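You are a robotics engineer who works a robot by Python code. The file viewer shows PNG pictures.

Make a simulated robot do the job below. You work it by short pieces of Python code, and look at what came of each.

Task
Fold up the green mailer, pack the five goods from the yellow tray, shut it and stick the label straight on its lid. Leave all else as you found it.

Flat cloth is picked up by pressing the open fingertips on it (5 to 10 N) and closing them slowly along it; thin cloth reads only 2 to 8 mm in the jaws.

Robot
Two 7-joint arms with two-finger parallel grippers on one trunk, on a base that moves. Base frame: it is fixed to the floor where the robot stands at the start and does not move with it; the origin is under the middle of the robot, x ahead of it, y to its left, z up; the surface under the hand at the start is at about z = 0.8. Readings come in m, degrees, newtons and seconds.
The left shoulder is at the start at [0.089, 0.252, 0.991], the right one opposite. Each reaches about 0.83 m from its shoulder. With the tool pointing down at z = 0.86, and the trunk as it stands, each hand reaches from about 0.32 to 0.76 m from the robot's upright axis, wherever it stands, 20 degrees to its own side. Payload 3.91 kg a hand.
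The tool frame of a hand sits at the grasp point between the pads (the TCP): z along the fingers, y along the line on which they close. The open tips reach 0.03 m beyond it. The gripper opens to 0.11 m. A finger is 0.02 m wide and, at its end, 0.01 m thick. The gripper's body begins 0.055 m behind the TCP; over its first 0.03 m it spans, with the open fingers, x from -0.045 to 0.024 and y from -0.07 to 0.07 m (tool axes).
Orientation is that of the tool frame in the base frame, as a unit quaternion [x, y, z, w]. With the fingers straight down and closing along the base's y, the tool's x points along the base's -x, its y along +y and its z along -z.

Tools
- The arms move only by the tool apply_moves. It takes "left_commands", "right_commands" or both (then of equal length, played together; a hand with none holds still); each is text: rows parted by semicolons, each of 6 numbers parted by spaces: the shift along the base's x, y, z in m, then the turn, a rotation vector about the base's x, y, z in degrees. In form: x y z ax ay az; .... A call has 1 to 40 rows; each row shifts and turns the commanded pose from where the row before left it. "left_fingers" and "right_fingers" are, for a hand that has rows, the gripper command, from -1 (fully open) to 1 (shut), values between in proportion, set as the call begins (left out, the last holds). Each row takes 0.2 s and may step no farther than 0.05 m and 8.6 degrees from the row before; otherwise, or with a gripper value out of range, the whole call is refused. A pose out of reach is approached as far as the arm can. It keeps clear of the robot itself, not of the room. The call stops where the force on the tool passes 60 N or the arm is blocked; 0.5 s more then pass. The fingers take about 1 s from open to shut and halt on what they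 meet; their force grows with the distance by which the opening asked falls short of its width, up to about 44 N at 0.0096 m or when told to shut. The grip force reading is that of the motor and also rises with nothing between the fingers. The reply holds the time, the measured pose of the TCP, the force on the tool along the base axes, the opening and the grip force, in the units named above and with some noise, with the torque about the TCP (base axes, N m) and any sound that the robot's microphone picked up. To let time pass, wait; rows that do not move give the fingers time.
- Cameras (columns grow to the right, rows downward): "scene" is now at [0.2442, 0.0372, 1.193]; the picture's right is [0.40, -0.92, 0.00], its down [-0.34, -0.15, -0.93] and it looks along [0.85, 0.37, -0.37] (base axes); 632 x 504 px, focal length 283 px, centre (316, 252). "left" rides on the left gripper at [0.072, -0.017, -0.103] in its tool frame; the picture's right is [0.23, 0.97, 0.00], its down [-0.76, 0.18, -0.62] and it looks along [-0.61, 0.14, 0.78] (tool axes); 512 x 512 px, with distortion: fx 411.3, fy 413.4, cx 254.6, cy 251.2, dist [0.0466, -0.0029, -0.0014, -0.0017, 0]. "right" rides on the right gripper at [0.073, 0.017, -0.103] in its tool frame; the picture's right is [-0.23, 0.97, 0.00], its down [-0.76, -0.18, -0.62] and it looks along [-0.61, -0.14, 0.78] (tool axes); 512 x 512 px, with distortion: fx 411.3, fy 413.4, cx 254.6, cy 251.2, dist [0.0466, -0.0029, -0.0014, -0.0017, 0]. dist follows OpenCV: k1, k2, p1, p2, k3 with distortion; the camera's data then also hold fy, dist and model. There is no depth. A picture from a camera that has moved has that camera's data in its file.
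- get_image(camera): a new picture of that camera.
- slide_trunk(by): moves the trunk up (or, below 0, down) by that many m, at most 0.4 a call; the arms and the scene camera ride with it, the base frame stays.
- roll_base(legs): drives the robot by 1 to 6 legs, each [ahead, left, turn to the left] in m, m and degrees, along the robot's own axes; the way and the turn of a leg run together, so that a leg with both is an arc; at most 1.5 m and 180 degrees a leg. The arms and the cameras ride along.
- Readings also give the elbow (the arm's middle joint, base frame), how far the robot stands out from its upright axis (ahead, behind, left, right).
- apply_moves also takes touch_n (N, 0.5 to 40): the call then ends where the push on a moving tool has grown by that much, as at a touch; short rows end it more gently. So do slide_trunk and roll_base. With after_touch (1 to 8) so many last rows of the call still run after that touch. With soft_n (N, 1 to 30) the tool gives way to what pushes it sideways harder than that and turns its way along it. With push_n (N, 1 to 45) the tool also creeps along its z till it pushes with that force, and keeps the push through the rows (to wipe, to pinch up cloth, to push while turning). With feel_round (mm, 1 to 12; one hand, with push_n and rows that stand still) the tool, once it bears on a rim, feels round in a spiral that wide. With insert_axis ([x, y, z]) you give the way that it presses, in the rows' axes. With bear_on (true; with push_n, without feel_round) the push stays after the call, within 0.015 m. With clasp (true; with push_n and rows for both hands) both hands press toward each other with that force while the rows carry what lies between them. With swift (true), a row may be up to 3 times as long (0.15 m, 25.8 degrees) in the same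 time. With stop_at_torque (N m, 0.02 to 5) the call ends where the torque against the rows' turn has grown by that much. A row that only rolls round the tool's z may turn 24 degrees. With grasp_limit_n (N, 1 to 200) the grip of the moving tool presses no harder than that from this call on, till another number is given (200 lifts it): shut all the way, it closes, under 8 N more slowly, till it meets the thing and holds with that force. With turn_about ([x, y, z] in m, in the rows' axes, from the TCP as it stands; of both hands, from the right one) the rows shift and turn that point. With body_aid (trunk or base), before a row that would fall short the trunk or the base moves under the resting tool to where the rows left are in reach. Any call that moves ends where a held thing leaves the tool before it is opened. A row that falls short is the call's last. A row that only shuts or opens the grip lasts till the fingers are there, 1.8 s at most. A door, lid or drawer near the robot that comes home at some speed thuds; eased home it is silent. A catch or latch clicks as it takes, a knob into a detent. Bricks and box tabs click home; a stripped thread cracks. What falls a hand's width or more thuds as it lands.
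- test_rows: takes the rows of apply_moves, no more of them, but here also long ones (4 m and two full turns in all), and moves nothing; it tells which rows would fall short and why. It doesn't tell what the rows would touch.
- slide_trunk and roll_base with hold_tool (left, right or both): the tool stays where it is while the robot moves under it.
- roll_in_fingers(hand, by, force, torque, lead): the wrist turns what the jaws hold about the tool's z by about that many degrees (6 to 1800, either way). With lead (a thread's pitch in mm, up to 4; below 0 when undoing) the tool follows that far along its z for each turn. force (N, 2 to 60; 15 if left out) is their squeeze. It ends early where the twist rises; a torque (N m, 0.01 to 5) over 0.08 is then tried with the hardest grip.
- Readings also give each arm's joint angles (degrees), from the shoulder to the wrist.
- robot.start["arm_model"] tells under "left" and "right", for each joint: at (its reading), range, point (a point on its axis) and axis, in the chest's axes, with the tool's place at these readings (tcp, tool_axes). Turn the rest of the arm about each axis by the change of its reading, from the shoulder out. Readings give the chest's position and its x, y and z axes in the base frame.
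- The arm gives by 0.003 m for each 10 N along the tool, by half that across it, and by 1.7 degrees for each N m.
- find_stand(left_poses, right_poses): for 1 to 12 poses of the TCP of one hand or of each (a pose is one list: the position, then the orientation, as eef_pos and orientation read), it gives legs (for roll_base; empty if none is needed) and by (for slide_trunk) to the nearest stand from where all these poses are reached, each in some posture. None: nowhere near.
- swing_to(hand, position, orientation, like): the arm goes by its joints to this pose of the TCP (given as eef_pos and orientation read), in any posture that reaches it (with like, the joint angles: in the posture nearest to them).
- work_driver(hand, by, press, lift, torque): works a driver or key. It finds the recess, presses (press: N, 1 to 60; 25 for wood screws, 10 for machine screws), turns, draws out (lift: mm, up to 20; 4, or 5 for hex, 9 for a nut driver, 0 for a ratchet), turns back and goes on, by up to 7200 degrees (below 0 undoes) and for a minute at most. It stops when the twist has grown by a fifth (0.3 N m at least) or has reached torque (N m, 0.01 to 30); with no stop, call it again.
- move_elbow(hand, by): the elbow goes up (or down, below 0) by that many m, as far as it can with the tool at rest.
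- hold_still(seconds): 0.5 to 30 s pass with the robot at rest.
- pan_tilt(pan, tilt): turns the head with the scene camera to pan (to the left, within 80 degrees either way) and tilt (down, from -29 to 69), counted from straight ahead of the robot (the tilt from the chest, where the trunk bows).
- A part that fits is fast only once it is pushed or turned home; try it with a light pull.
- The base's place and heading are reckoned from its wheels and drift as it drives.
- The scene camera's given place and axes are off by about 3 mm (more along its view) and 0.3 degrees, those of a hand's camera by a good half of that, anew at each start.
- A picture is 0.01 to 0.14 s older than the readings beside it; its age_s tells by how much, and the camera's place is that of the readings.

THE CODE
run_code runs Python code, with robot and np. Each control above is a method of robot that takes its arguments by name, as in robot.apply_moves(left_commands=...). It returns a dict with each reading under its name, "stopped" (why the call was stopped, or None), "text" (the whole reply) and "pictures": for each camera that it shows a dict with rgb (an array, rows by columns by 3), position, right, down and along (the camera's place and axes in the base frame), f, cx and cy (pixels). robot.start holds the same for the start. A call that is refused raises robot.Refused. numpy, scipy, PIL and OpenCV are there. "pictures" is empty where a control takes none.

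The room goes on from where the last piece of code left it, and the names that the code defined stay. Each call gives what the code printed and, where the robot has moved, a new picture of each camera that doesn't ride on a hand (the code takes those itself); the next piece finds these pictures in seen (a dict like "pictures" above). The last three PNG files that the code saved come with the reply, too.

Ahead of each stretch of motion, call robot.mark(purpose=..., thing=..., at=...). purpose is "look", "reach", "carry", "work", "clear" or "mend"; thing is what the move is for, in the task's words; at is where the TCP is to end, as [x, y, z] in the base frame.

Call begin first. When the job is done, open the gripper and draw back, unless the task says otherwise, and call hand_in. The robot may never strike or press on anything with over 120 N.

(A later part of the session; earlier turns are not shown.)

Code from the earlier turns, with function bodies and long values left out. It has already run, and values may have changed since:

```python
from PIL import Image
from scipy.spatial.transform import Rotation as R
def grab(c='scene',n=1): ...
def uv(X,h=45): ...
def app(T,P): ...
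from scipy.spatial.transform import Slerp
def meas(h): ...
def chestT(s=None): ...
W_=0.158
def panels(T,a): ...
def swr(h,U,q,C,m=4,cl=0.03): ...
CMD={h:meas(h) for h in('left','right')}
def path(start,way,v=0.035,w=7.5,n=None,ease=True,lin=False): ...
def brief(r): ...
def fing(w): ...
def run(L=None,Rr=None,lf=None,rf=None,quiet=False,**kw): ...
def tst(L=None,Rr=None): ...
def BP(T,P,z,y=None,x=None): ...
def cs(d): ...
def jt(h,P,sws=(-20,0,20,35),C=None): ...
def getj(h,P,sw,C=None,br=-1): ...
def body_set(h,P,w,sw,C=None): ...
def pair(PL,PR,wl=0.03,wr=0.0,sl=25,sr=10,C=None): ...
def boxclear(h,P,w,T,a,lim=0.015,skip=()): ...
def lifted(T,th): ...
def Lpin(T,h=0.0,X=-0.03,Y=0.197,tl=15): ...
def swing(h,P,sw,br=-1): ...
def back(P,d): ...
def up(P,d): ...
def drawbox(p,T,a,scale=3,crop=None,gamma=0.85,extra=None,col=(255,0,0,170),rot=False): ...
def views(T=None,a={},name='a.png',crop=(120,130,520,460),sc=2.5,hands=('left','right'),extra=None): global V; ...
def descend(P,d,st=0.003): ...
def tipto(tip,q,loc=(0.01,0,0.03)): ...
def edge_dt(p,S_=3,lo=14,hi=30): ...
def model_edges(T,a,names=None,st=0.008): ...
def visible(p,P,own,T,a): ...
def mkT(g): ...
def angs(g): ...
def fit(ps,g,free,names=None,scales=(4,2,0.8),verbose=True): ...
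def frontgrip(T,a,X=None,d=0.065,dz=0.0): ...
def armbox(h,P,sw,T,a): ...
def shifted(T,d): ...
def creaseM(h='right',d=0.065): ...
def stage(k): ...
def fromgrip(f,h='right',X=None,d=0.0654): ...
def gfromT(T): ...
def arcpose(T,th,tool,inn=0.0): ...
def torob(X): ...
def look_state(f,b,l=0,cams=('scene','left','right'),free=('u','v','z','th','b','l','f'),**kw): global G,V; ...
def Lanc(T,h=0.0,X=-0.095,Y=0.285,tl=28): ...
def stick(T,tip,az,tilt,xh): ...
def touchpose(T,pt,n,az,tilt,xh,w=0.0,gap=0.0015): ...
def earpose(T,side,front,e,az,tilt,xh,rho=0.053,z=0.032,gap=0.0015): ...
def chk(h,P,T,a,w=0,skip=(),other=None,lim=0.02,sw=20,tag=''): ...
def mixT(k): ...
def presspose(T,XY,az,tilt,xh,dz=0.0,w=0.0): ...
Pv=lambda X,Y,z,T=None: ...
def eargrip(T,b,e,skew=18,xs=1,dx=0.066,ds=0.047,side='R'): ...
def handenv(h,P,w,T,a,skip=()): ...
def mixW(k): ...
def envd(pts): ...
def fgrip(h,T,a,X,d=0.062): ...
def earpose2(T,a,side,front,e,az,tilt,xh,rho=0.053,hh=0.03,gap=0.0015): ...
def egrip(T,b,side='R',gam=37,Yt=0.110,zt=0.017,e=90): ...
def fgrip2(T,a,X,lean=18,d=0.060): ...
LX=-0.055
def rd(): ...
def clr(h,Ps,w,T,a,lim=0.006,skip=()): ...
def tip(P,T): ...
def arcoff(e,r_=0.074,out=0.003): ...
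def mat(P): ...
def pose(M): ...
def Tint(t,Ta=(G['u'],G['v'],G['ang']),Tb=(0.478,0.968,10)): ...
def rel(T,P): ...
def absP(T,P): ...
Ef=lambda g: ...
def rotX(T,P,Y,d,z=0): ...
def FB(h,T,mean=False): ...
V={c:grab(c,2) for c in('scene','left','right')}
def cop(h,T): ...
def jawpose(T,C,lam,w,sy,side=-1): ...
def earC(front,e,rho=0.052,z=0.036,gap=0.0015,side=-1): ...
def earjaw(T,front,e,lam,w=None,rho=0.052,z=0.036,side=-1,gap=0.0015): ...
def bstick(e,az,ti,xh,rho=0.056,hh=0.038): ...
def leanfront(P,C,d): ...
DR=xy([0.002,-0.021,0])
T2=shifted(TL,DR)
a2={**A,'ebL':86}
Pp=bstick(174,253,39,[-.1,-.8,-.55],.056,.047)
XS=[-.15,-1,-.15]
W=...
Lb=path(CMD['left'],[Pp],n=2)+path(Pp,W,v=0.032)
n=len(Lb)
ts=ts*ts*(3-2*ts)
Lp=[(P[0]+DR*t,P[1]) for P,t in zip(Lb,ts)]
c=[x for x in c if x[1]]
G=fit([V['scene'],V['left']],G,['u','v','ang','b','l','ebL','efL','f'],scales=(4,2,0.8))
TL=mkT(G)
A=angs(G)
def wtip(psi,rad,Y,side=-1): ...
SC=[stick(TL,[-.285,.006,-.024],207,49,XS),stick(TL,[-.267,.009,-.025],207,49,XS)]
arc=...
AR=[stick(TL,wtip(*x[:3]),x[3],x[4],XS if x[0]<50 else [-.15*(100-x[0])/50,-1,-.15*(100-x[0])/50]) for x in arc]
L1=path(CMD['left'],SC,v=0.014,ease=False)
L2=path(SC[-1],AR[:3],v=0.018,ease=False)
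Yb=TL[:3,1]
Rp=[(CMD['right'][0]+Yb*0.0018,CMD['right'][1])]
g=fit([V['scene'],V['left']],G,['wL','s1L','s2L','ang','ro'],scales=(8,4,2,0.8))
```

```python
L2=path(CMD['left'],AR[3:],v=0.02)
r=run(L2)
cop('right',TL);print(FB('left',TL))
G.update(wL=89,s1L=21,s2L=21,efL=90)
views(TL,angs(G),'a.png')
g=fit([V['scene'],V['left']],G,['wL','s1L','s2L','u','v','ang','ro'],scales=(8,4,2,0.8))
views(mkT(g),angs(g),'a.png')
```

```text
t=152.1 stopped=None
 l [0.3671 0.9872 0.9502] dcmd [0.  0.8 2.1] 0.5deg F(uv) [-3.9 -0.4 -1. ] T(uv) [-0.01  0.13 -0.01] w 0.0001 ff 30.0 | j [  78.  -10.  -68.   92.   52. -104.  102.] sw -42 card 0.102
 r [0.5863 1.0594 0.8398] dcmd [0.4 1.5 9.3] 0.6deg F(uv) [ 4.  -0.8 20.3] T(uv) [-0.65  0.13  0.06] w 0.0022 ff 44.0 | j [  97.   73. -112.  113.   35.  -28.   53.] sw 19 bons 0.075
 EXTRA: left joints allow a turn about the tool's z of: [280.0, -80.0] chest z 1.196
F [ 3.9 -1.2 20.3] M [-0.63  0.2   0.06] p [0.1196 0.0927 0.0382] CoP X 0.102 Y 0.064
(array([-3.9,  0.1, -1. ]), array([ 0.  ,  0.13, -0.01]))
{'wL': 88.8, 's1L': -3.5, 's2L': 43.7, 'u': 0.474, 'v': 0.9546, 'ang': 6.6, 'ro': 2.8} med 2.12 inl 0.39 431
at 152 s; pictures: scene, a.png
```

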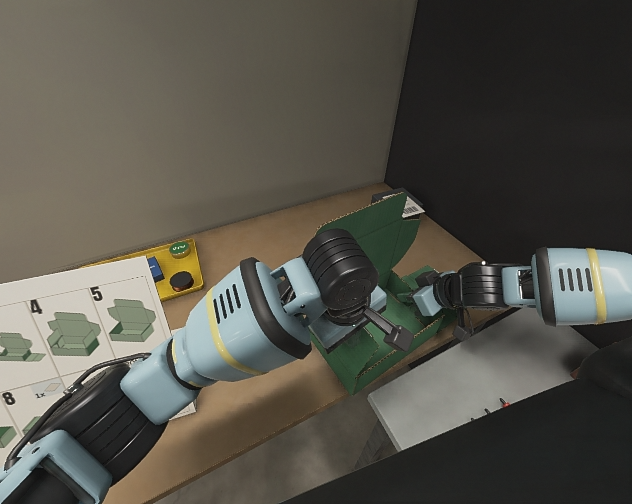

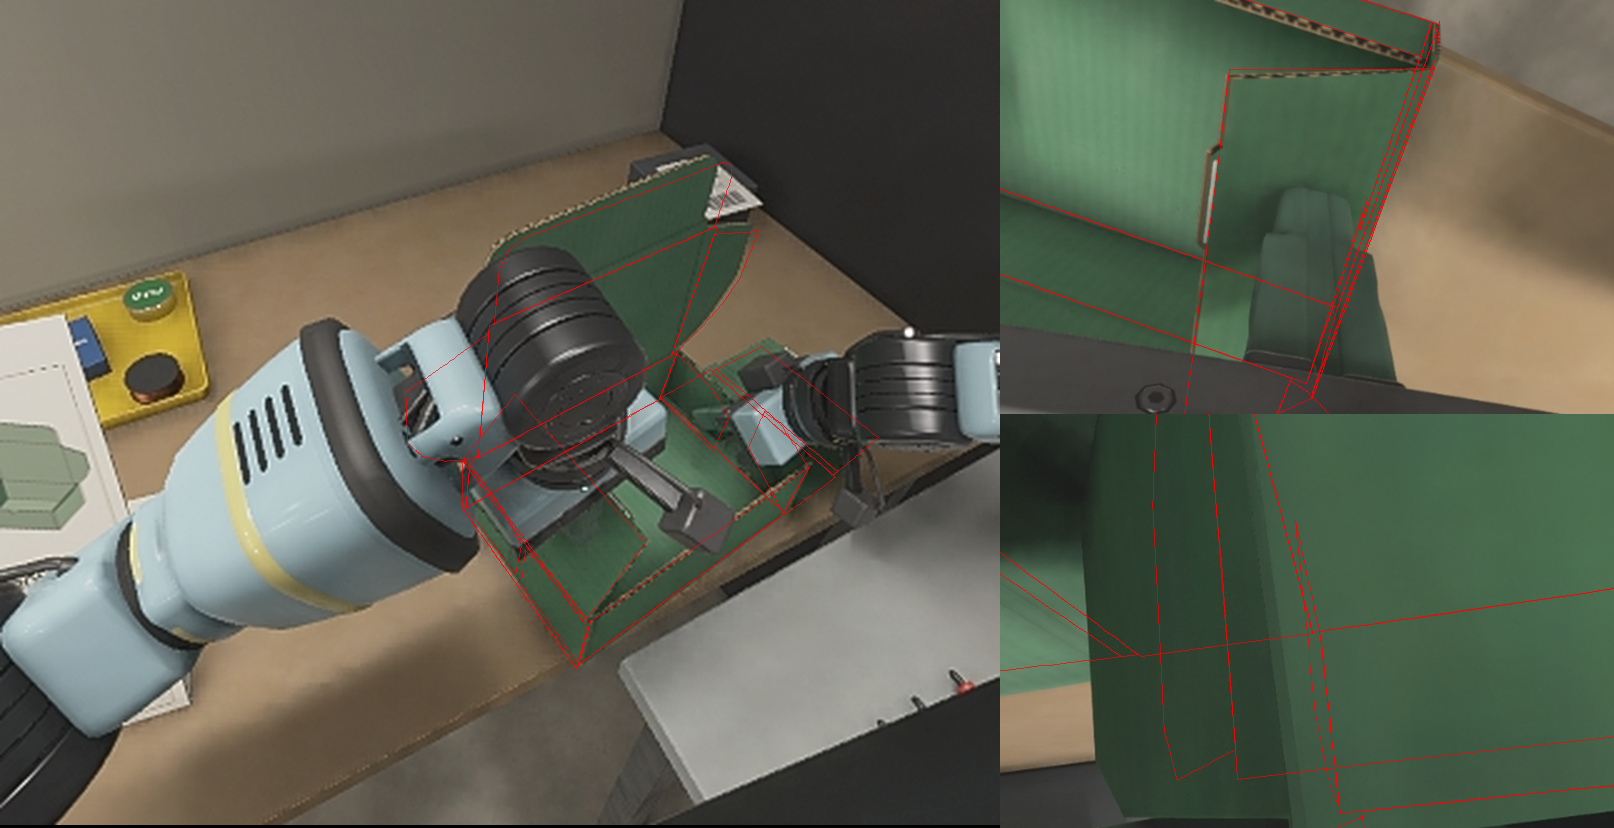

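```python
g=fit([V['scene'],V['left']],{**G,'ro':0},['wL','s2L','u','v','ang','b','l'],scales=(4,2,0.8))
g2=fit([V['scene'],V['left']],g,['wL','s1L','s2L','u','v','ang','ro','b','l'],scales=(1.5,0.8))
for gg in(g,g2):
    T=mkT(gg);pn=panels(T,angs(gg));print('s1 hinge',uv(app(pn['sL'][0],[0,.045,0])).round(4),'s2',uv(app(pn['iL'][0],[0,.045,0])).round(4),'tip',tip(meas('left'),T).round(4))
s=drawbox(V['scene'],mkT(g2),angs(g2),3.2,(230,160,490,460));l=drawbox(V['left'],mkT(g2),angs(g2),2.4,(130,0,450,345))
o=Image.new('RGB',(832+768,1000));o.paste(s,(0,0));o.paste(l,(832,0));o.save('b.png')
```

```text
{'wL': 89.5, 's2L': 22.3, 'u': 0.4752, 'v': 0.9545, 'ang': 6.1, 'b': 97.3, 'l': -9.3} med 1.42 inl 0.42 445
{'wL': 89.3, 's1L': 18.0, 's2L': 23.8, 'u': 0.4743, 'v': 0.9545, 'ang': 6.3, 'ro': 1.0, 'b': 95.8, 'l': -7.5} med 1.24 inl 0.45 443
s1 hinge [0.3494 0.9863 0.8746] s2 [0.3519 0.9866 0.8812] tip [-0.098   0.0441  0.1192]
s1 hinge [0.3496 0.986  0.8767] s2 [0.3518 0.9862 0.8834] tip [-0.0991  0.0444  0.1175]
at 152 s; pictures: b.png
```

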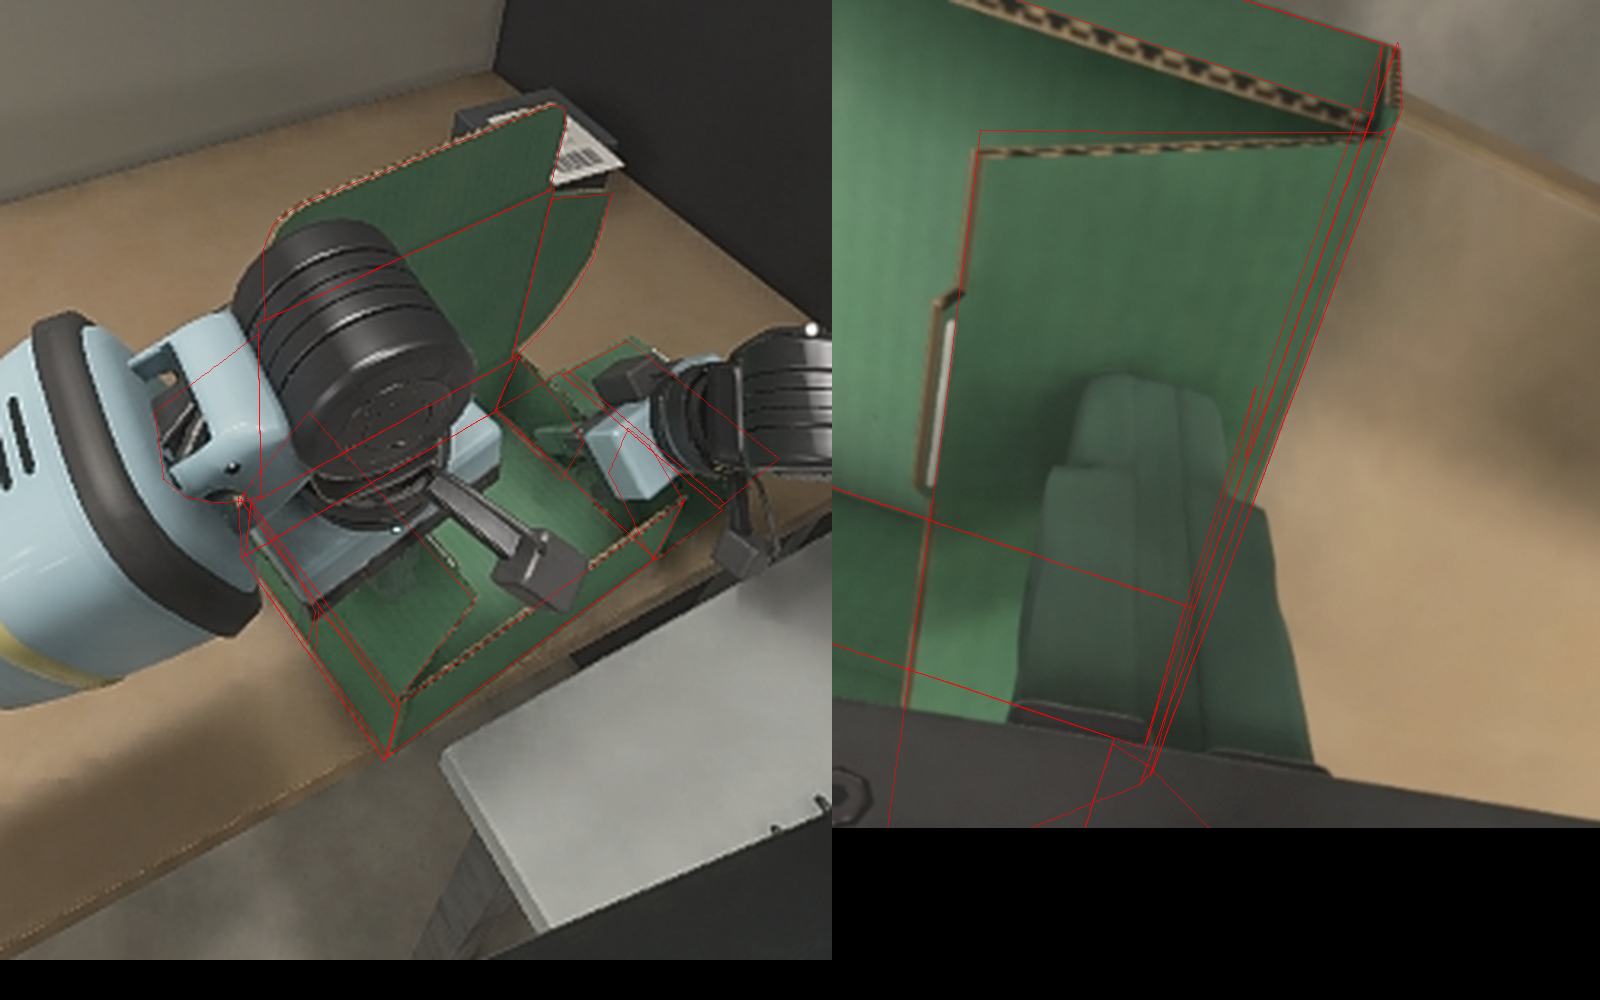

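```python
G.update(u=0.4755,v=0.9544,ang=6.3,wL=89.5,s1L=20,s2L=22,b=92,l=-2);TL=mkT(G)
def strad(T,s,zt,Y=0.045,lam=0,side=-1):
    c,sn=cs(lam);z=np.array([-side*sn,0,-c]);return BP(T,np.array([side*s,Y,zt])-0.03*z,z,x=[0,-1,0])
Lp=[strad(TL,.109,.103,lam=6),strad(TL,.107,.093,lam=2),strad(TL,.105,.086),strad(TL,.1045,.083)]
Pm=meas('right');Pr=up(rotX(TL,Pm,W_,-1.2),-0.0008)
P0=CMD['right'];mid=(0.5*(P0[0]+Pr[0]),Slerp([0,1],R.concatenate([P0[1],Pr[1]]))(0.5))
Rp=[P0,P0,mid,Pr]
print(tst(Lp,Rp))
robot.mark(purpose='work',thing='left inner wall of the green mailer',at=[float(x) for x in strad(TL,.1175,.02)[0]])
r=run(Lp,Rp,lf=fing(0.057))
cop('right',TL);print(FB('left',TL))
G.update(s1L=42,s2L=42,f=88,b=90.8)
V={c:grab(c,2) for c in('scene','left','right')}
g=fit([V['scene'],V['left']],G,['wL','s1L','s2L','u','v','ang','f','b','l'],scales=(4,2,0.8))
def show2(g,name='b.png',crop=(60,0,480,345),h='left',sc=2.2,scrop=(230,160,490,460)):
    s=drawbox(V['scene'],mkT(g),angs(g),2.8,scrop);l=drawbox(V[h],mkT(g),angs(g),sc,crop)
    o=Image.new('RGB',(s.width+l.width,max(s.height,l.height)));o.paste(s,(0,0));o.paste(l,(s.width,0));o.save(name)
show2(g)
```

```text
every row is in reach
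t=153.2 stopped=None
 l [0.3671 0.9899 0.9171] dcmd [0.4 2.3 2.5] 0.4deg F(uv) [0.6 0.6 2.4] T(uv) [ 0.04 -0.11  0.02] w 0.0566 ff 0.2 | j [  85.  -12.  -78.   81.   62. -102.  103.] sw -29 card 0.107
 r [0.5877 1.0594 0.8423] dcmd [ 1.5 -0.8  1.9] 0.3deg F(uv) [ 0.8 -0.1  1.3] T(uv) [-0.06 -0.23  0.03] w 0.0022 ff 43.6 | j [  99.   73. -113.  113.   39.  -30.   51.] sw 19 wall 0.075
 EXTRA: left joints allow a turn about the tool's z of: [280.0, -70.0] | right joints allow a turn about the tool's z of: [130.0, -250.0] chest z 1.196
F [ 0.8 -0.2  1.3] M [-0.08 -0.22  0.03] p [0.1231 0.092  0.0407] CoP X 0.265 Y 0.037
(array([0.6, 0.5, 2.4]), array([ 0.02, -0.11,  0.02]))
{'wL': 92.7, 's1L': 12.7, 's2L': 72.5, 'u': 0.4702, 'v': 0.9556, 'ang': 6.0, 'f': 94.4, 'b': 94.6, 'l': -5.3} med 1.92 inl 0.41 372
at 153 s; pictures: scene, b.png
```

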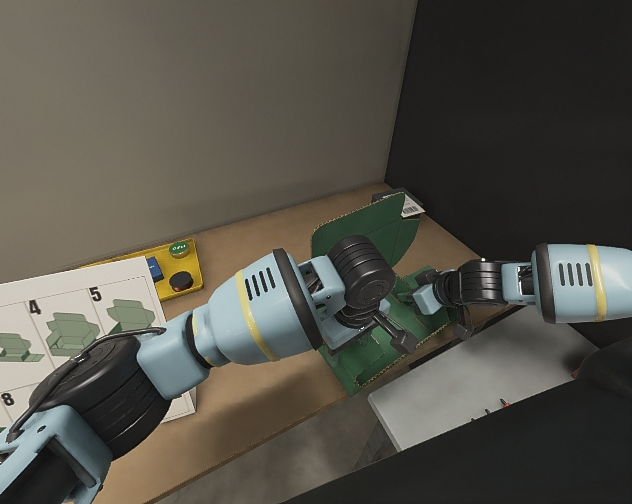

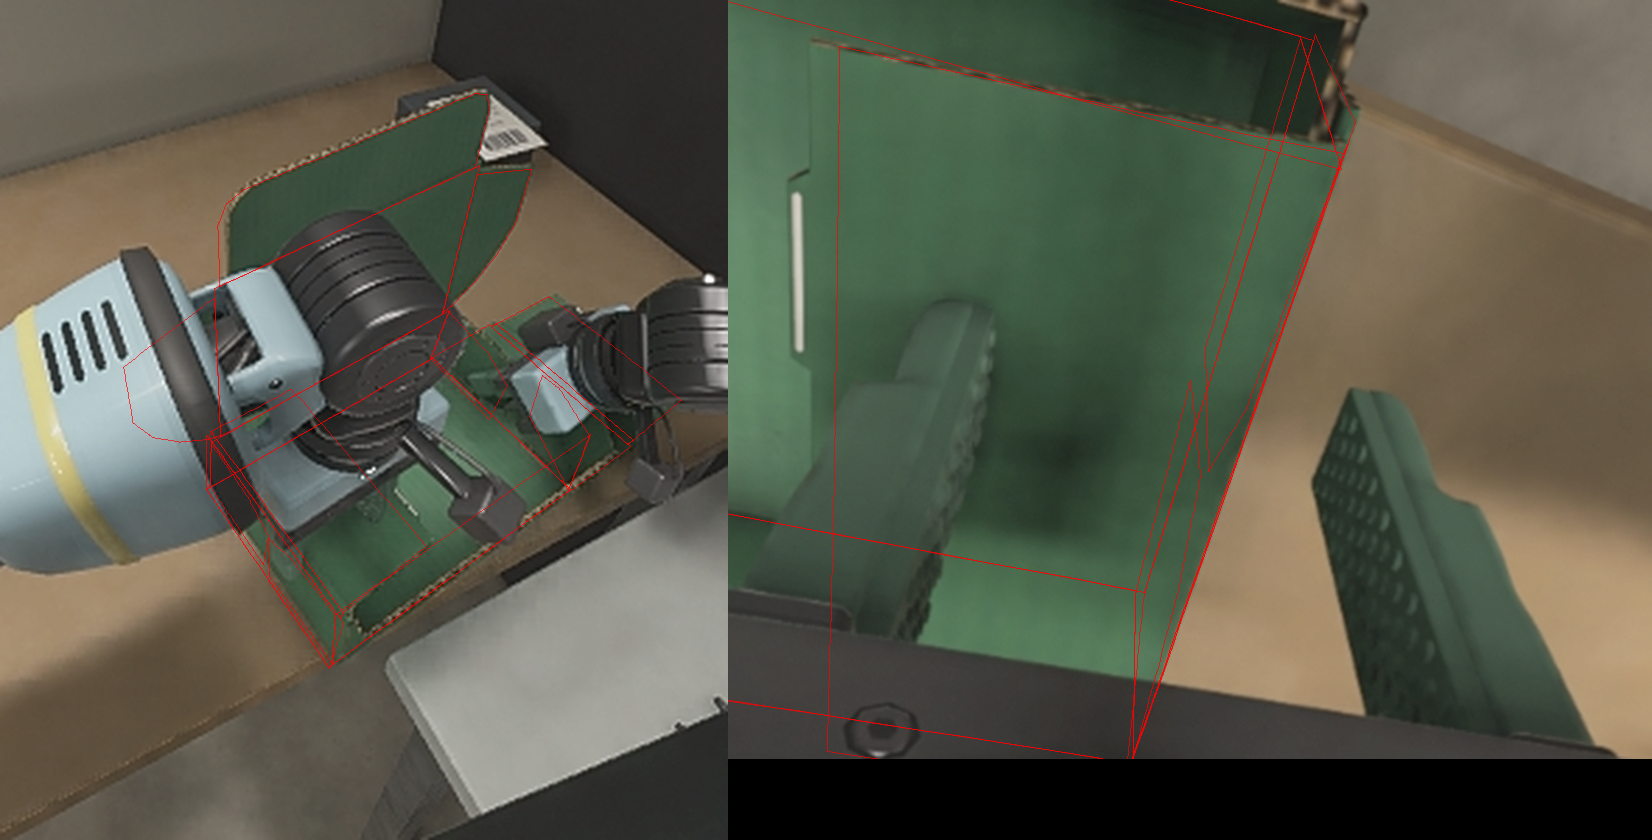

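```python
g=fit([V['scene'],V['left']],{**G,'f':77},['wL','s2L','u','v','ang','f','b','l'],scales=(4,2,0.8))
g=fit([V['scene'],V['left']],g,['wL','s1L','s2L','u','v','ang','f','b','l','efL'],scales=(1.5,0.8))
show2(g)
drawbox(V['right'],mkT(g),angs(g),1.6).save('a.png')
T=mkT(g);print(tip(meas('left'),T),rel(T,meas('right'))[0])
```

```text
{'wL': 92.2, 's2L': 42.3, 'u': 0.4709, 'v': 0.9566, 'ang': 6.2, 'f': 80.2, 'b': 96.7, 'l': -7.9} med 1.68 inl 0.4 379
{'wL': 91.5, 's1L': 41.6, 's2L': 42.6, 'u': 0.4719, 'v': 0.9565, 'ang': 6.2, 'f': 81.1, 'b': 96.5, 'l': -7.8, 'efL': 88.7} med 1.66 inl 0.39 384
[-0.1004  0.0447  0.0855] [0.1263 0.0897 0.0407]
at 153 s; pictures: b.png, a.png
```

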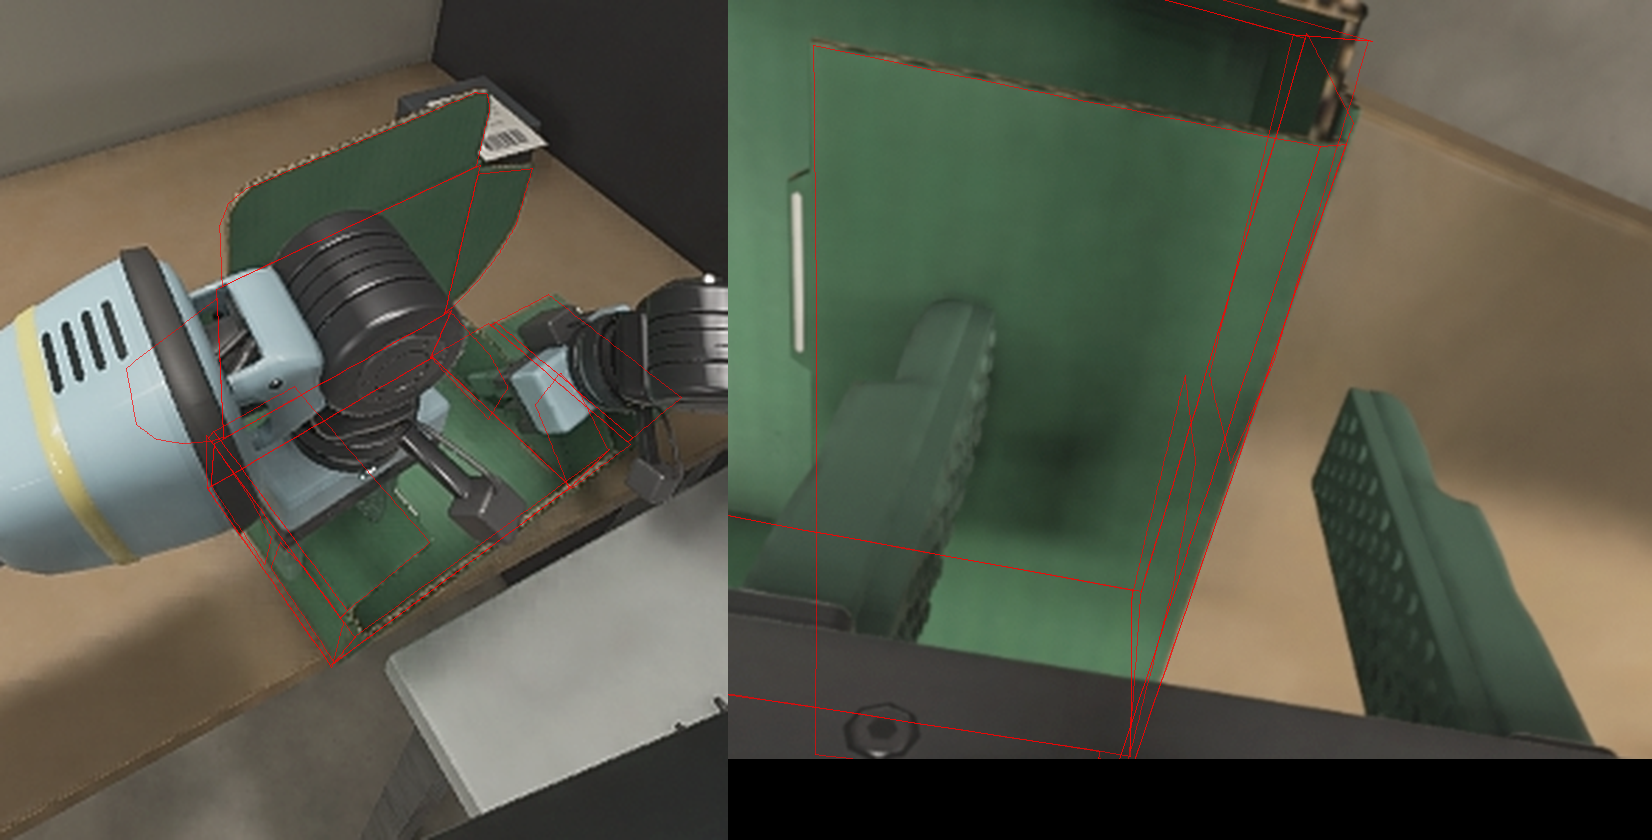

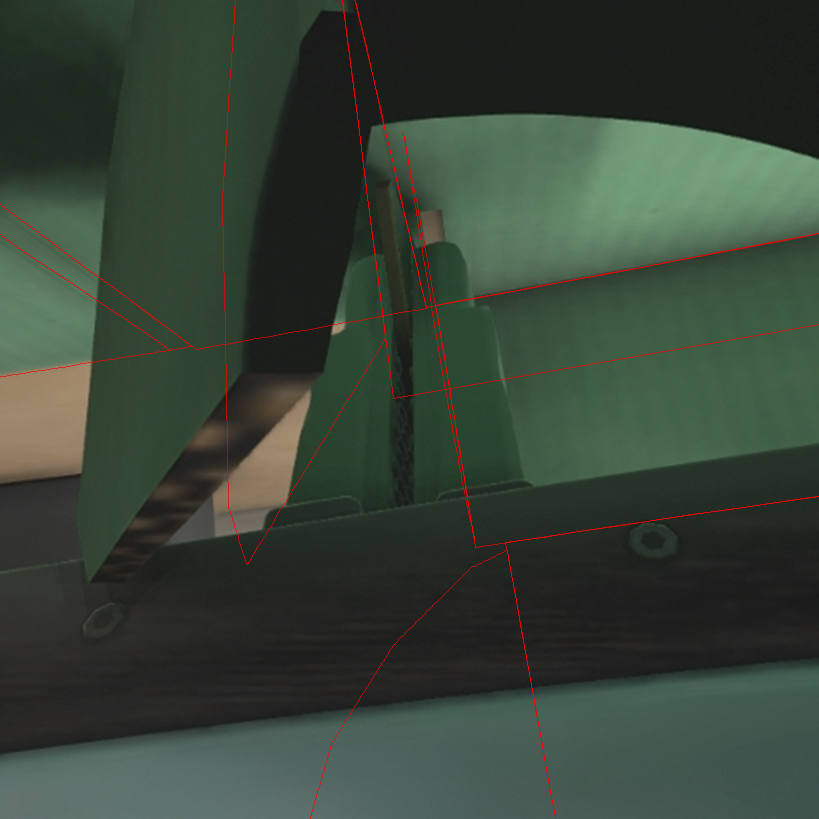

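```python
G.update({k:g[k] for k in('u','v','ang','wL','s1L','s2L')},f=79,b=91,l=-2);TL=mkT(G)
off=tip(meas('left'),TL)-tip(CMD['left'],TL);print(off,tip(CMD['left'],TL))
Lp=[strad(TL,.1005,z,Y=0.044) for z in(0.076,0.066,0.056,0.048,0.043)]
r=run(Lp)
cop('right',TL);print(FB('left',TL))
G.update(s1L=60,s2L=65,f=82)
V={c:grab(c,2) for c in('scene','left','right')}
g=fit([V['scene'],V['left']],G,['wL','s2L','u','v','ang','f'],scales=(4,2,0.8))
show2(g)
```

```text
[0.0008 0.0023 0.0025] [-0.1012  0.0424  0.083 ]
t=154.7 stopped=None
 l [0.3679 0.991  0.8839] dcmd [0.6 1.7 9.3] 1.6deg F(uv) [ 0.5  2.2 17.6] T(uv) [ 0.14 -0.54  0.06] w 0.0566 ff 1.1 | j [ 85. -11. -83.  80.  62. -95. 103.] sw -26 card 0.106
 r [0.5876 1.0595 0.8424] dcmd [ 1.4 -0.7  2. ] 0.4deg F(uv) [2.  1.1 1.5] T(uv) [-0.08 -0.24 -0.09] w 0.0022 ff 44.0 | j [  99.   73. -112.  113.   39.  -30.   51.] sw 19 wall 0.076
 EXTRA: left joints allow a turn about the tool's z of: [280.0, -80.0] chest z 1.197
F [2.1 0.9 1.5] M [-0.11 -0.23 -0.09] p [0.1262 0.0899 0.0408] CoP X 0.222 Y -0.009
(array([ 0.7,  2.1, 17.6]), array([ 0.08, -0.55,  0.06]))
{'wL': 91.4, 's2L': 59.9, 'u': 0.4717, 'v': 0.9549, 'ang': 5.0, 'f': 89.2} med 2.19 inl 0.26 427
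at 155 s; pictures: scene, b.png
```

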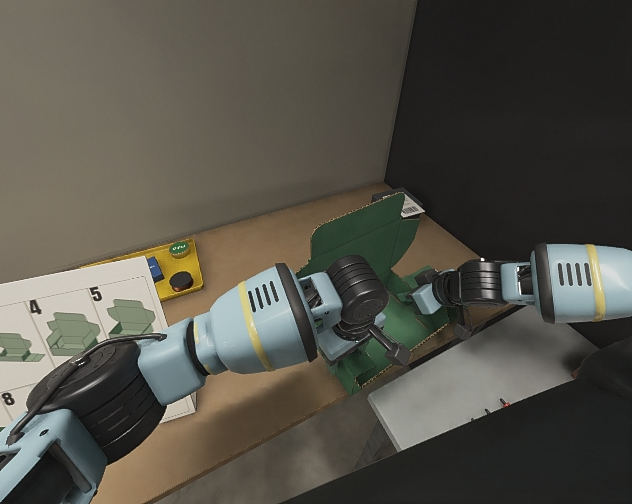

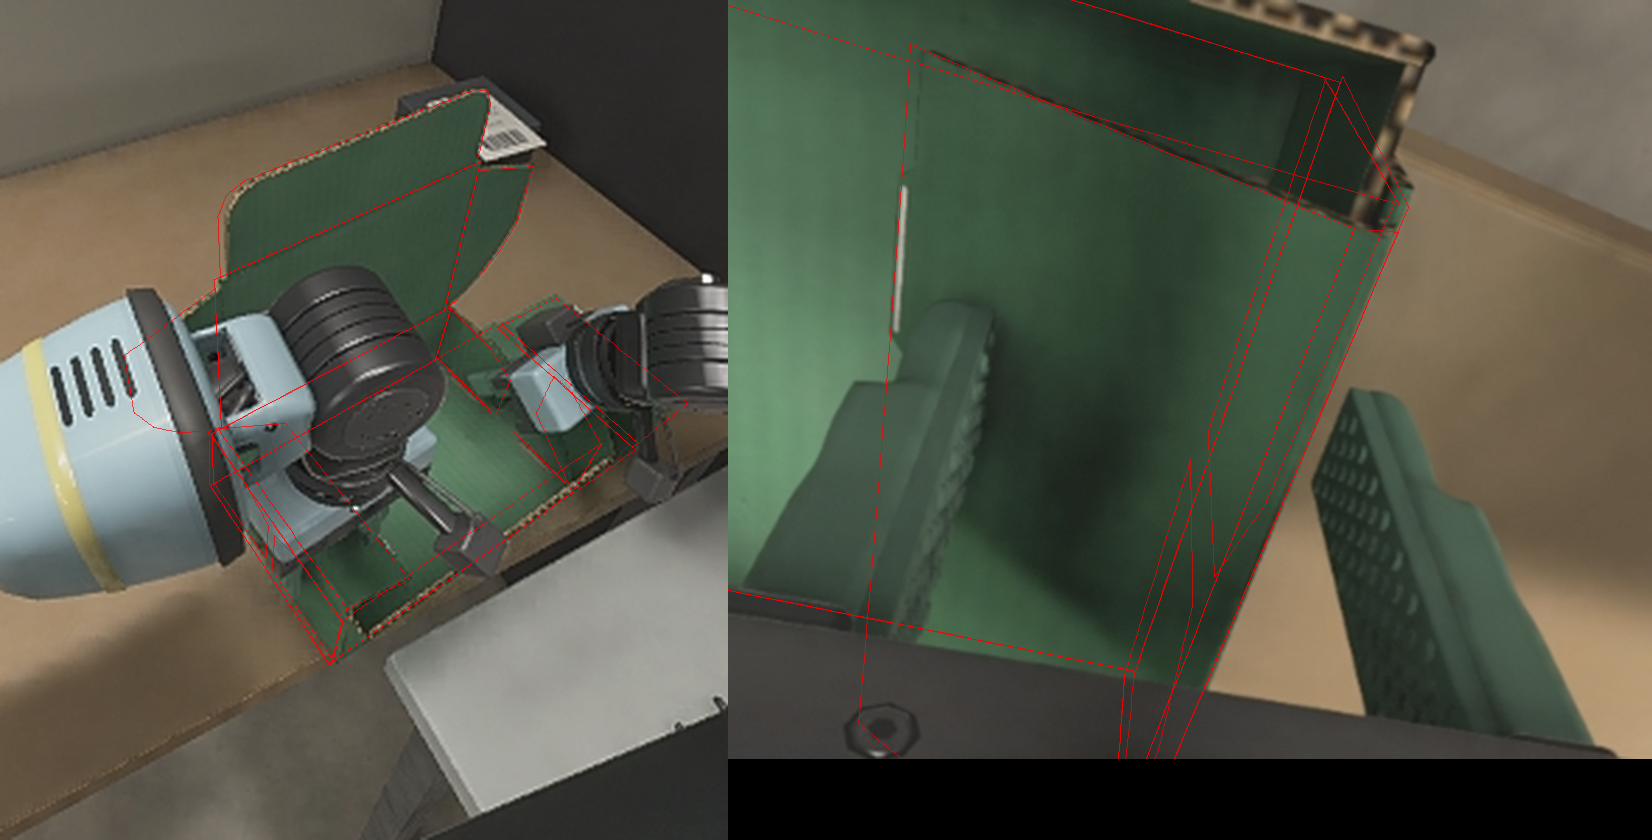

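```python
G.update(u=0.474,v=0.9555,ang=5.8,f=78,wL=50,s1L=30,s2L=30,efL=85);TL=mkT(G);A=angs(G)
Pg=fgrip2(TL,78,LX)
Pa=back(Pg,0.062)
W=[strad(TL,.102,.085),strad(TL,.108,.135,Y=.04),(up(strad(TL,.09,.15,Y=.015),0)[0],Slerp([0,1],R.concatenate([CMD['left'][1],Pa[1]]))(0.35)),Pa]
Lp=path(CMD['left'],W,v=0.03,w=8.2)
for i,P in enumerate(Lp): print(i,tip(P,TL).round(3),boxclear('left',P,0.057,TL,A,0.012),pair(P,CMD['right'],0.057,0,-25,19)[0])
Rp=[CMD['right']]*4+[rotX(TL,CMD['right'],W_,-d) for d in(1,2,3)]
print(tst(Lp,Rp))
```

```text
0 [-0.102  0.045  0.055] ['fp-efL 7', 'fp-iL 1', 'body-iL 12'] 0.103
1 [-0.102  0.045  0.078] ['fp-efL 8', 'fp-iL 1'] 0.104
2 [-0.103  0.044  0.104] ['fp-iL 4'] 0.111
3 [-0.107  0.041  0.129] ['fp-iL 1'] 0.124
4 [-0.108  0.039  0.138] ['fp-iL 9'] 0.129
5 [-0.105  0.036  0.143] [] 0.128
6 [-0.101  0.031  0.146] [] 0.124
7 [-0.095  0.026  0.149] [] 0.121
8 [-0.09   0.021  0.15 ] [] 0.111
9 [-0.086  0.017  0.15 ] [] 0.105
10 [-0.083  0.013  0.149] [] 0.102
11 [-0.08   0.01   0.146] [] 0.1
12 [-0.077  0.006  0.142] [] 0.1
13 [-0.075  0.002  0.137] [] 0.103
14 [-0.072 -0.002  0.13 ] [] 0.106
15 [-0.07  -0.006  0.122] [] 0.113
16 [-0.068 -0.01   0.112] [] 0.12
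17 [-0.066 -0.014  0.102] [] 0.124
18 [-0.065 -0.017  0.093] [] 0.123
19 [-0.065 -0.019  0.088] [] 0.121
every row is in reach
at 155 s; pictures: scene
```

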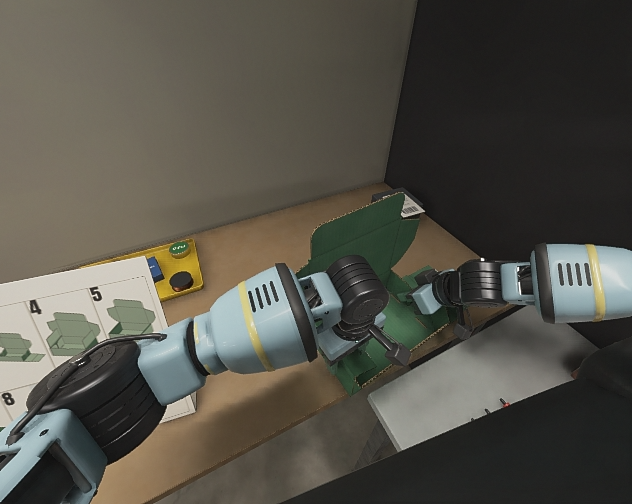

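```python
Pa=back(Pg,0.105)
W=[strad(TL,.102,.085),strad(TL,.108,.135,Y=.04),(strad(TL,.10,.15,Y=.02)[0],Slerp([0,1],R.concatenate([CMD['left'][1],Pa[1]]))(0.35)),(Pa[0]+TL[:3,0]*0.008+[0,0,.008],Pa[1])]
Lp=path(CMD['left'],W,v=0.03,w=8.3)
print(len(Lp),tip(Lp[-1],TL).round(3),clr('left',Lp[5:],0.057,TL,A,0.008))
robot.mark(purpose='mend',thing='front wall of the green mailer',at=[float(x) for x in Pg[0]])
r=run(Lp,Rp)
cop('right',TL)
G.update(b=88,l=1)
V={c:grab(c,2) for c in('scene','left','right')}
views(TL,angs(G),'a.png')
```

```text
20 [-0.07  -0.027  0.136] []
t=159.1 stopped=None
 l [0.3994 0.9151 0.9663] dcmd [1.1 0.7 0.3] 0.3deg F(uv) [ 0.  -0.7  0.2] T(uv) [-0.03 -0.03 -0.01] w 0.0564 ff 0.0 | j [104. -14. -93. 102.  62. -84.  40.] sw -4 card 0.133
 r [0.588  1.062  0.8454] dcmd [ 1.9 -0.3  1.7] 0.2deg F(uv) [ 0.2 -0.9  4. ] T(uv) [ 0.13 -0.11 -0.03] w 0.0022 ff 44.2 | j [ 102.   72. -114.  112.   46.  -32.   45.] sw 19 wall 0.076
 EXTRA: left joints allow a turn about the tool's z of: [90.0, -150.0] | right joints allow a turn about the tool's z of: [140.0, -240.0] chest z 1.195
F [ 0.1 -0.9  4. ] M [ 0.12 -0.13 -0.03] p [0.1241 0.0944 0.0438] CoP X 0.154 Y 0.133
at 159 s; pictures: scene, a.png
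```

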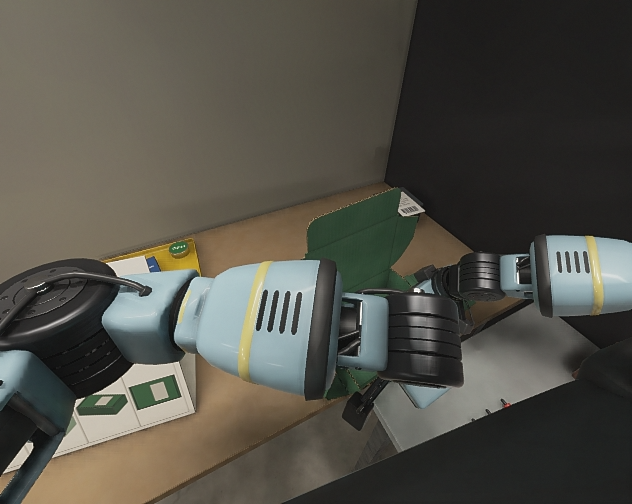

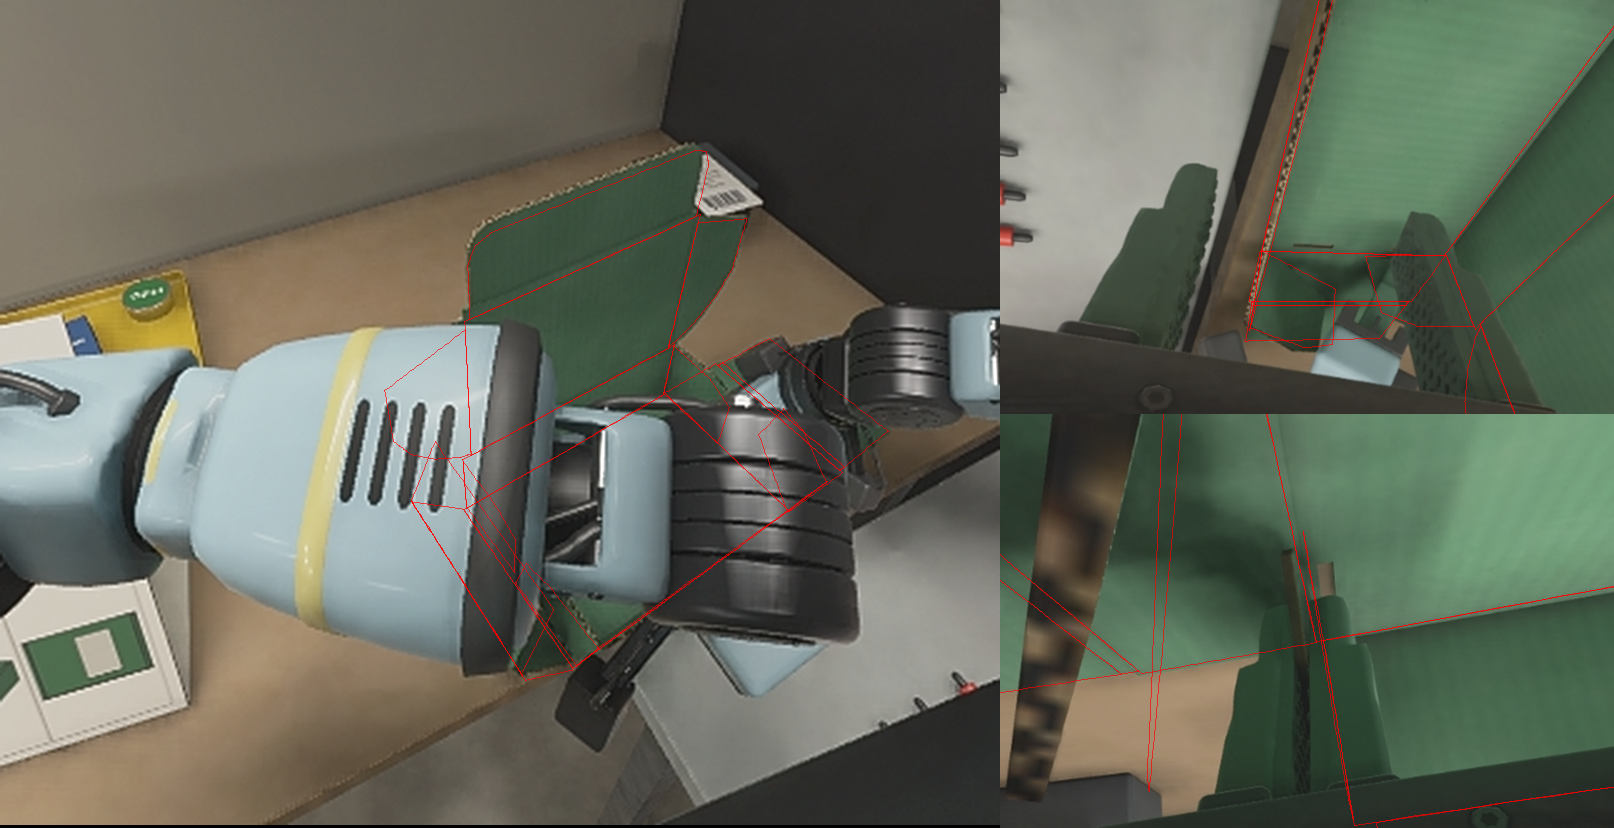

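```python
G.update(efR=48,wL=53)
g=fit([V['scene'],V['left']],G,['u','v','ang','f','b','l','efR'],names=['front','base','efR','lid','tuck','dR','back','wR','iR'],scales=(4,2,0.8))
G.update({k:g[k] for k in('u','v','ang','f')});TL=mkT(G);A=angs(G)
print(rel(TL,meas('right'))[0])
Pg=fgrip2(TL,G['f'],LX)
Lp=path(CMD['left'],[back(Pg,0.05),Pg],v=0.03)
c=clr('left',Lp,0.04,TL,A,0.008);print(c);assert not c
r=run(Lp,lf=fing(0.04))
views(TL,A,'a.png')
```

```text
{'u': 0.4862, 'v': 0.9639, 'ang': 5.0, 'f': 72.3, 'b': 136.3, 'l': -71.7, 'efR': 56.4} med 2.73 inl 0.44 301
[0.1099 0.0889 0.0438]
[]
t=161.4 stopped=None
 l [0.4325 0.9425 0.8601] dcmd [-0.4  1.6  1.3] 0.3deg F(uv) [ 0.4 -1.   0.4] T(uv) [-0.04 -0.03  0.  ] w 0.0398 ff 0.0 | j [  91.  -18. -102.   86.   46.  -78.   32.] sw -9 card 0.121
 r [0.5879 1.0619 0.8454] dcmd [ 1.9 -0.4  1.7] 0.2deg F(uv) [0.2 0.2 3.5] T(uv) [ 0.16 -0.1   0.  ] w 0.0022 ff 43.3 | j [ 102.   72. -114.  112.   46.  -32.   45.] sw 19 wall 0.076
 EXTRA: left joints allow a turn about the tool's z of: [0.0, -90.0] chest z 1.196
at 161 s; pictures: scene, a.png
```

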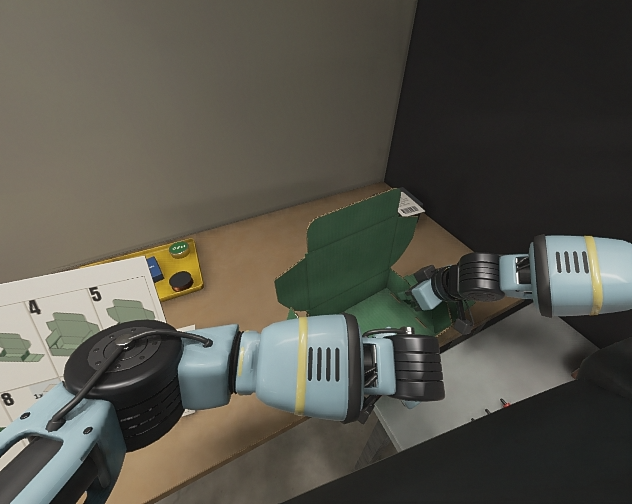

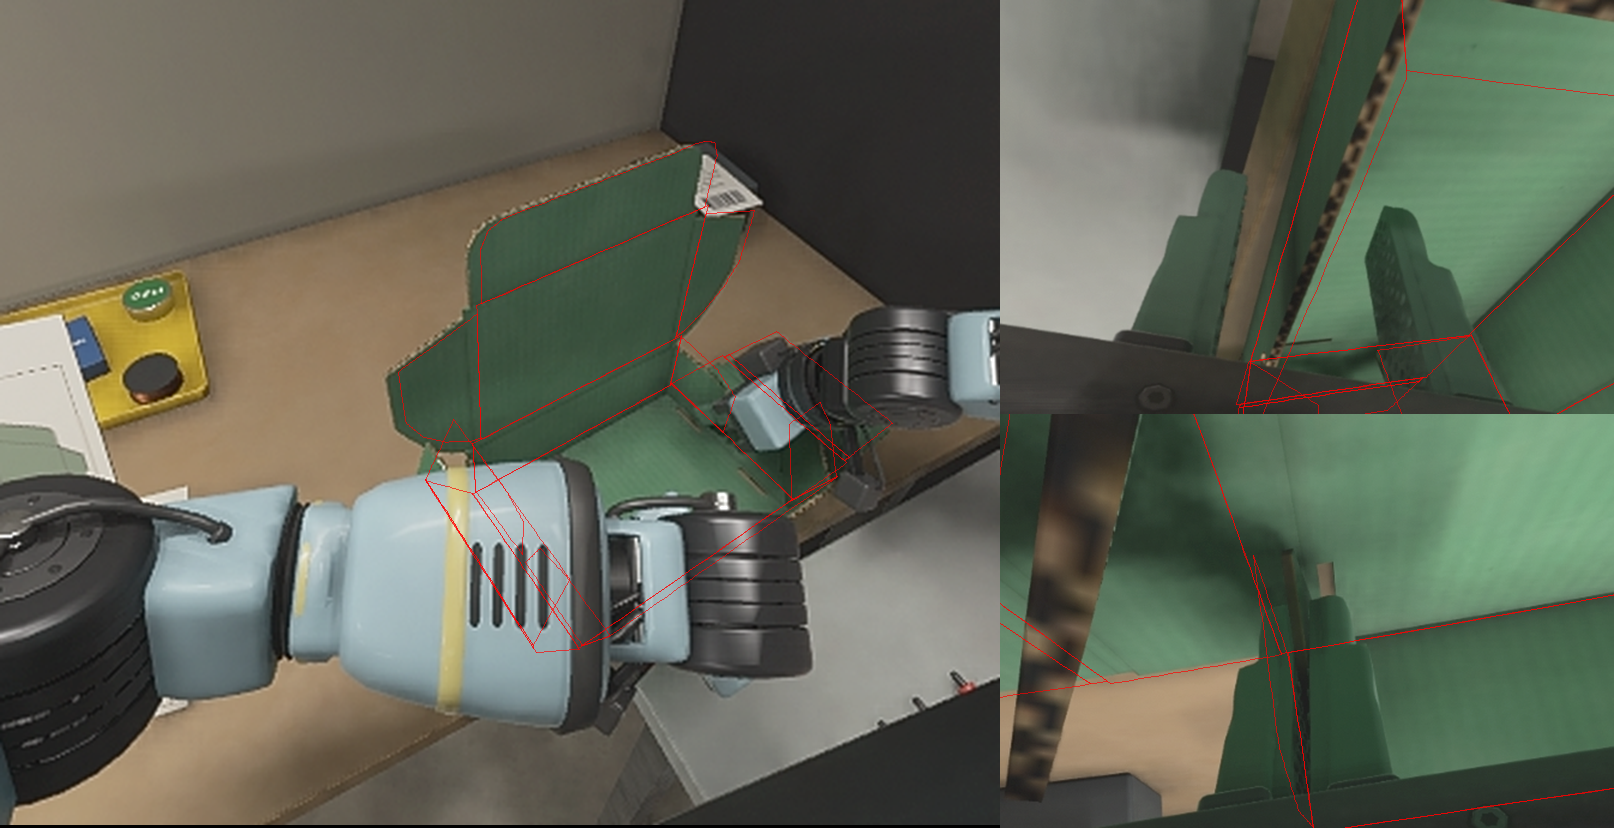

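```python
G.update(u=0.477,v=0.9555,ang=5.5,f=77,b=88,l=0)
g=fit([V['scene'],V['left'],V['right']],G,['u','v','ang','f','l'],names=['front','base','lid','tuck','dR','dL','back','wR'],scales=(3,1.5,0.8))
print(rel(mkT(g),meas('right'))[0],rel(mkT(g),meas('left'))[0])
views(mkT(g),angs(g),'a.png')
```

```text
{'u': 0.476, 'v': 0.9585, 'ang': 4.8, 'f': 73.8, 'l': -0.6} med 3.73 inl 0.38 433
[0.1202 0.0936 0.0438] [-0.0447 -0.0123  0.0585]
at 161 s; pictures: a.png
```

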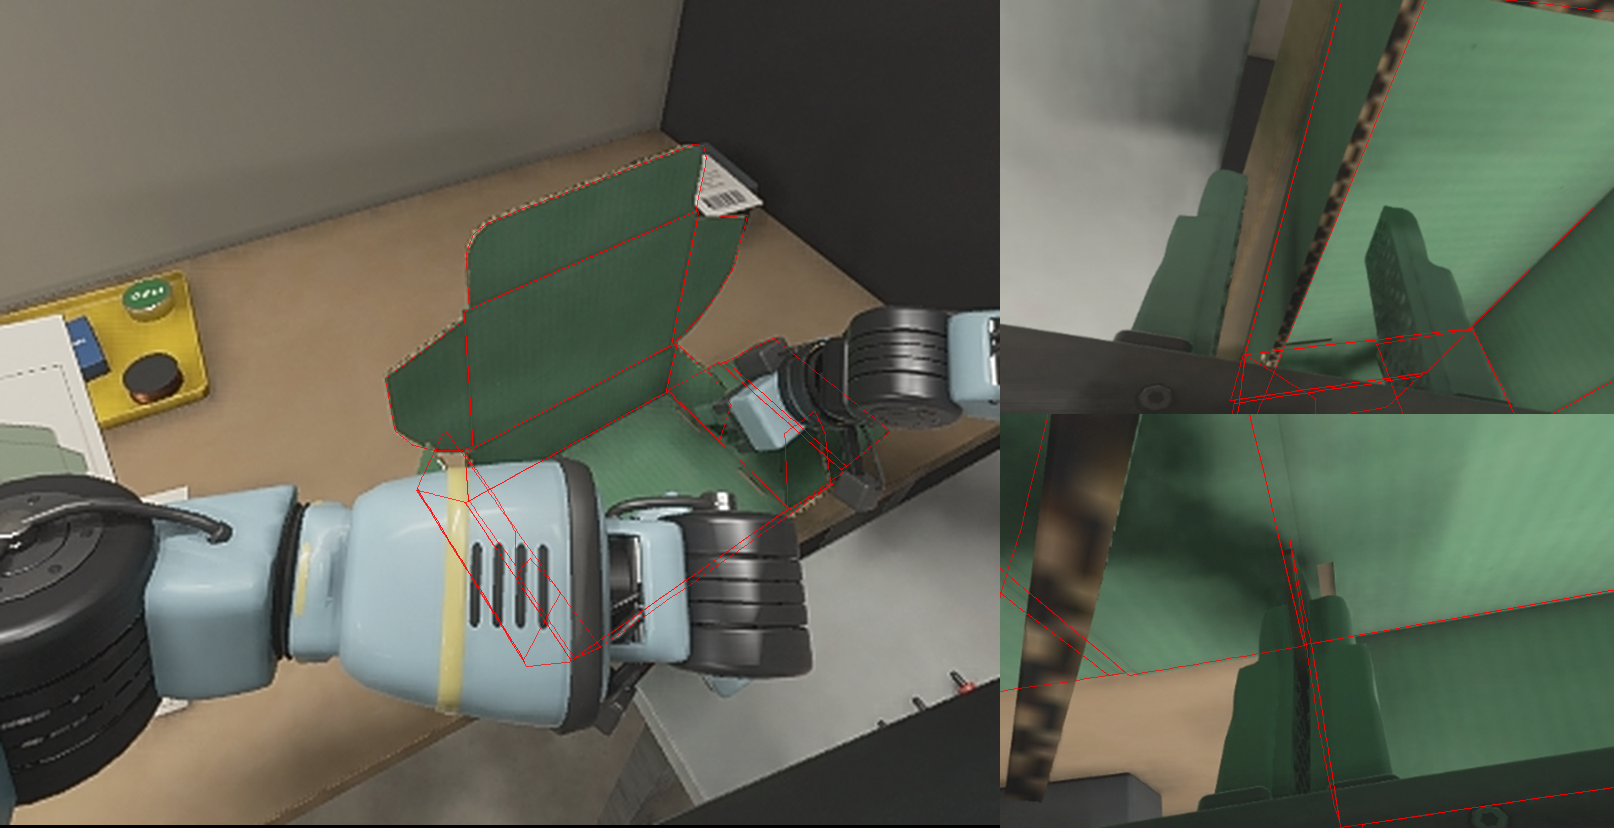

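```python
G.update({k:g[k] for k in('u','v','ang')},f=73.5);TL=mkT(G);A=angs(G)
Yb=TL[:3,1]
fg=lambda f:(fgrip2(TL,f,-0.058)[0]-Yb*0.0008,fgrip2(TL,f,-0.058)[1])
Lp=[fg(73.5)]*3+[fg(f) for f in(76,82,87,90,90.5)]
print(tst(Lp))
r=run(Lp[:2],lf=fing(0.016),quiet=True)
r=run(Lp[2:3]*2+Lp[3:],lf=1)
cop('right',TL);print(FB('left',TL))
G['f']=90.3;A=angs(G)
views(TL,A,'a.png')
```

```text
every row is in reach
t=164.1 stopped=None
 l [0.4183 0.9554 0.8626] dcmd [0.1 2.1 1. ] 0.4deg F(uv) [1.6 0.5 0.4] T(uv) [ 0.1  -0.03  0.02] w 0.0023 ff 44.6 | j [ 88. -11. -93.  84.  61. -72.  21.] sw -16 card 0.105
 r [0.5875 1.0617 0.8454] dcmd [ 1.5 -0.6  1.7] 0.1deg F(uv) [ 1.1 -1.7  4.2] T(uv) [ 0.17 -0.13  0.04] w 0.0022 ff 43.6 | j [ 102.   72. -114.  112.   46.  -32.   45.] sw 19 wall 0.076
 EXTRA: left joints allow a turn about the tool's z of: [200.0, -160.0] chest z 1.196
F [ 1.  -1.8  4.2] M [ 0.16 -0.14  0.04] p [0.1198 0.0935 0.0438] CoP X 0.143 Y 0.150
(array([1.7, 0.4, 0.4]), array([ 0.1 , -0.04,  0.02]))
at 164 s; pictures: scene, a.png
```

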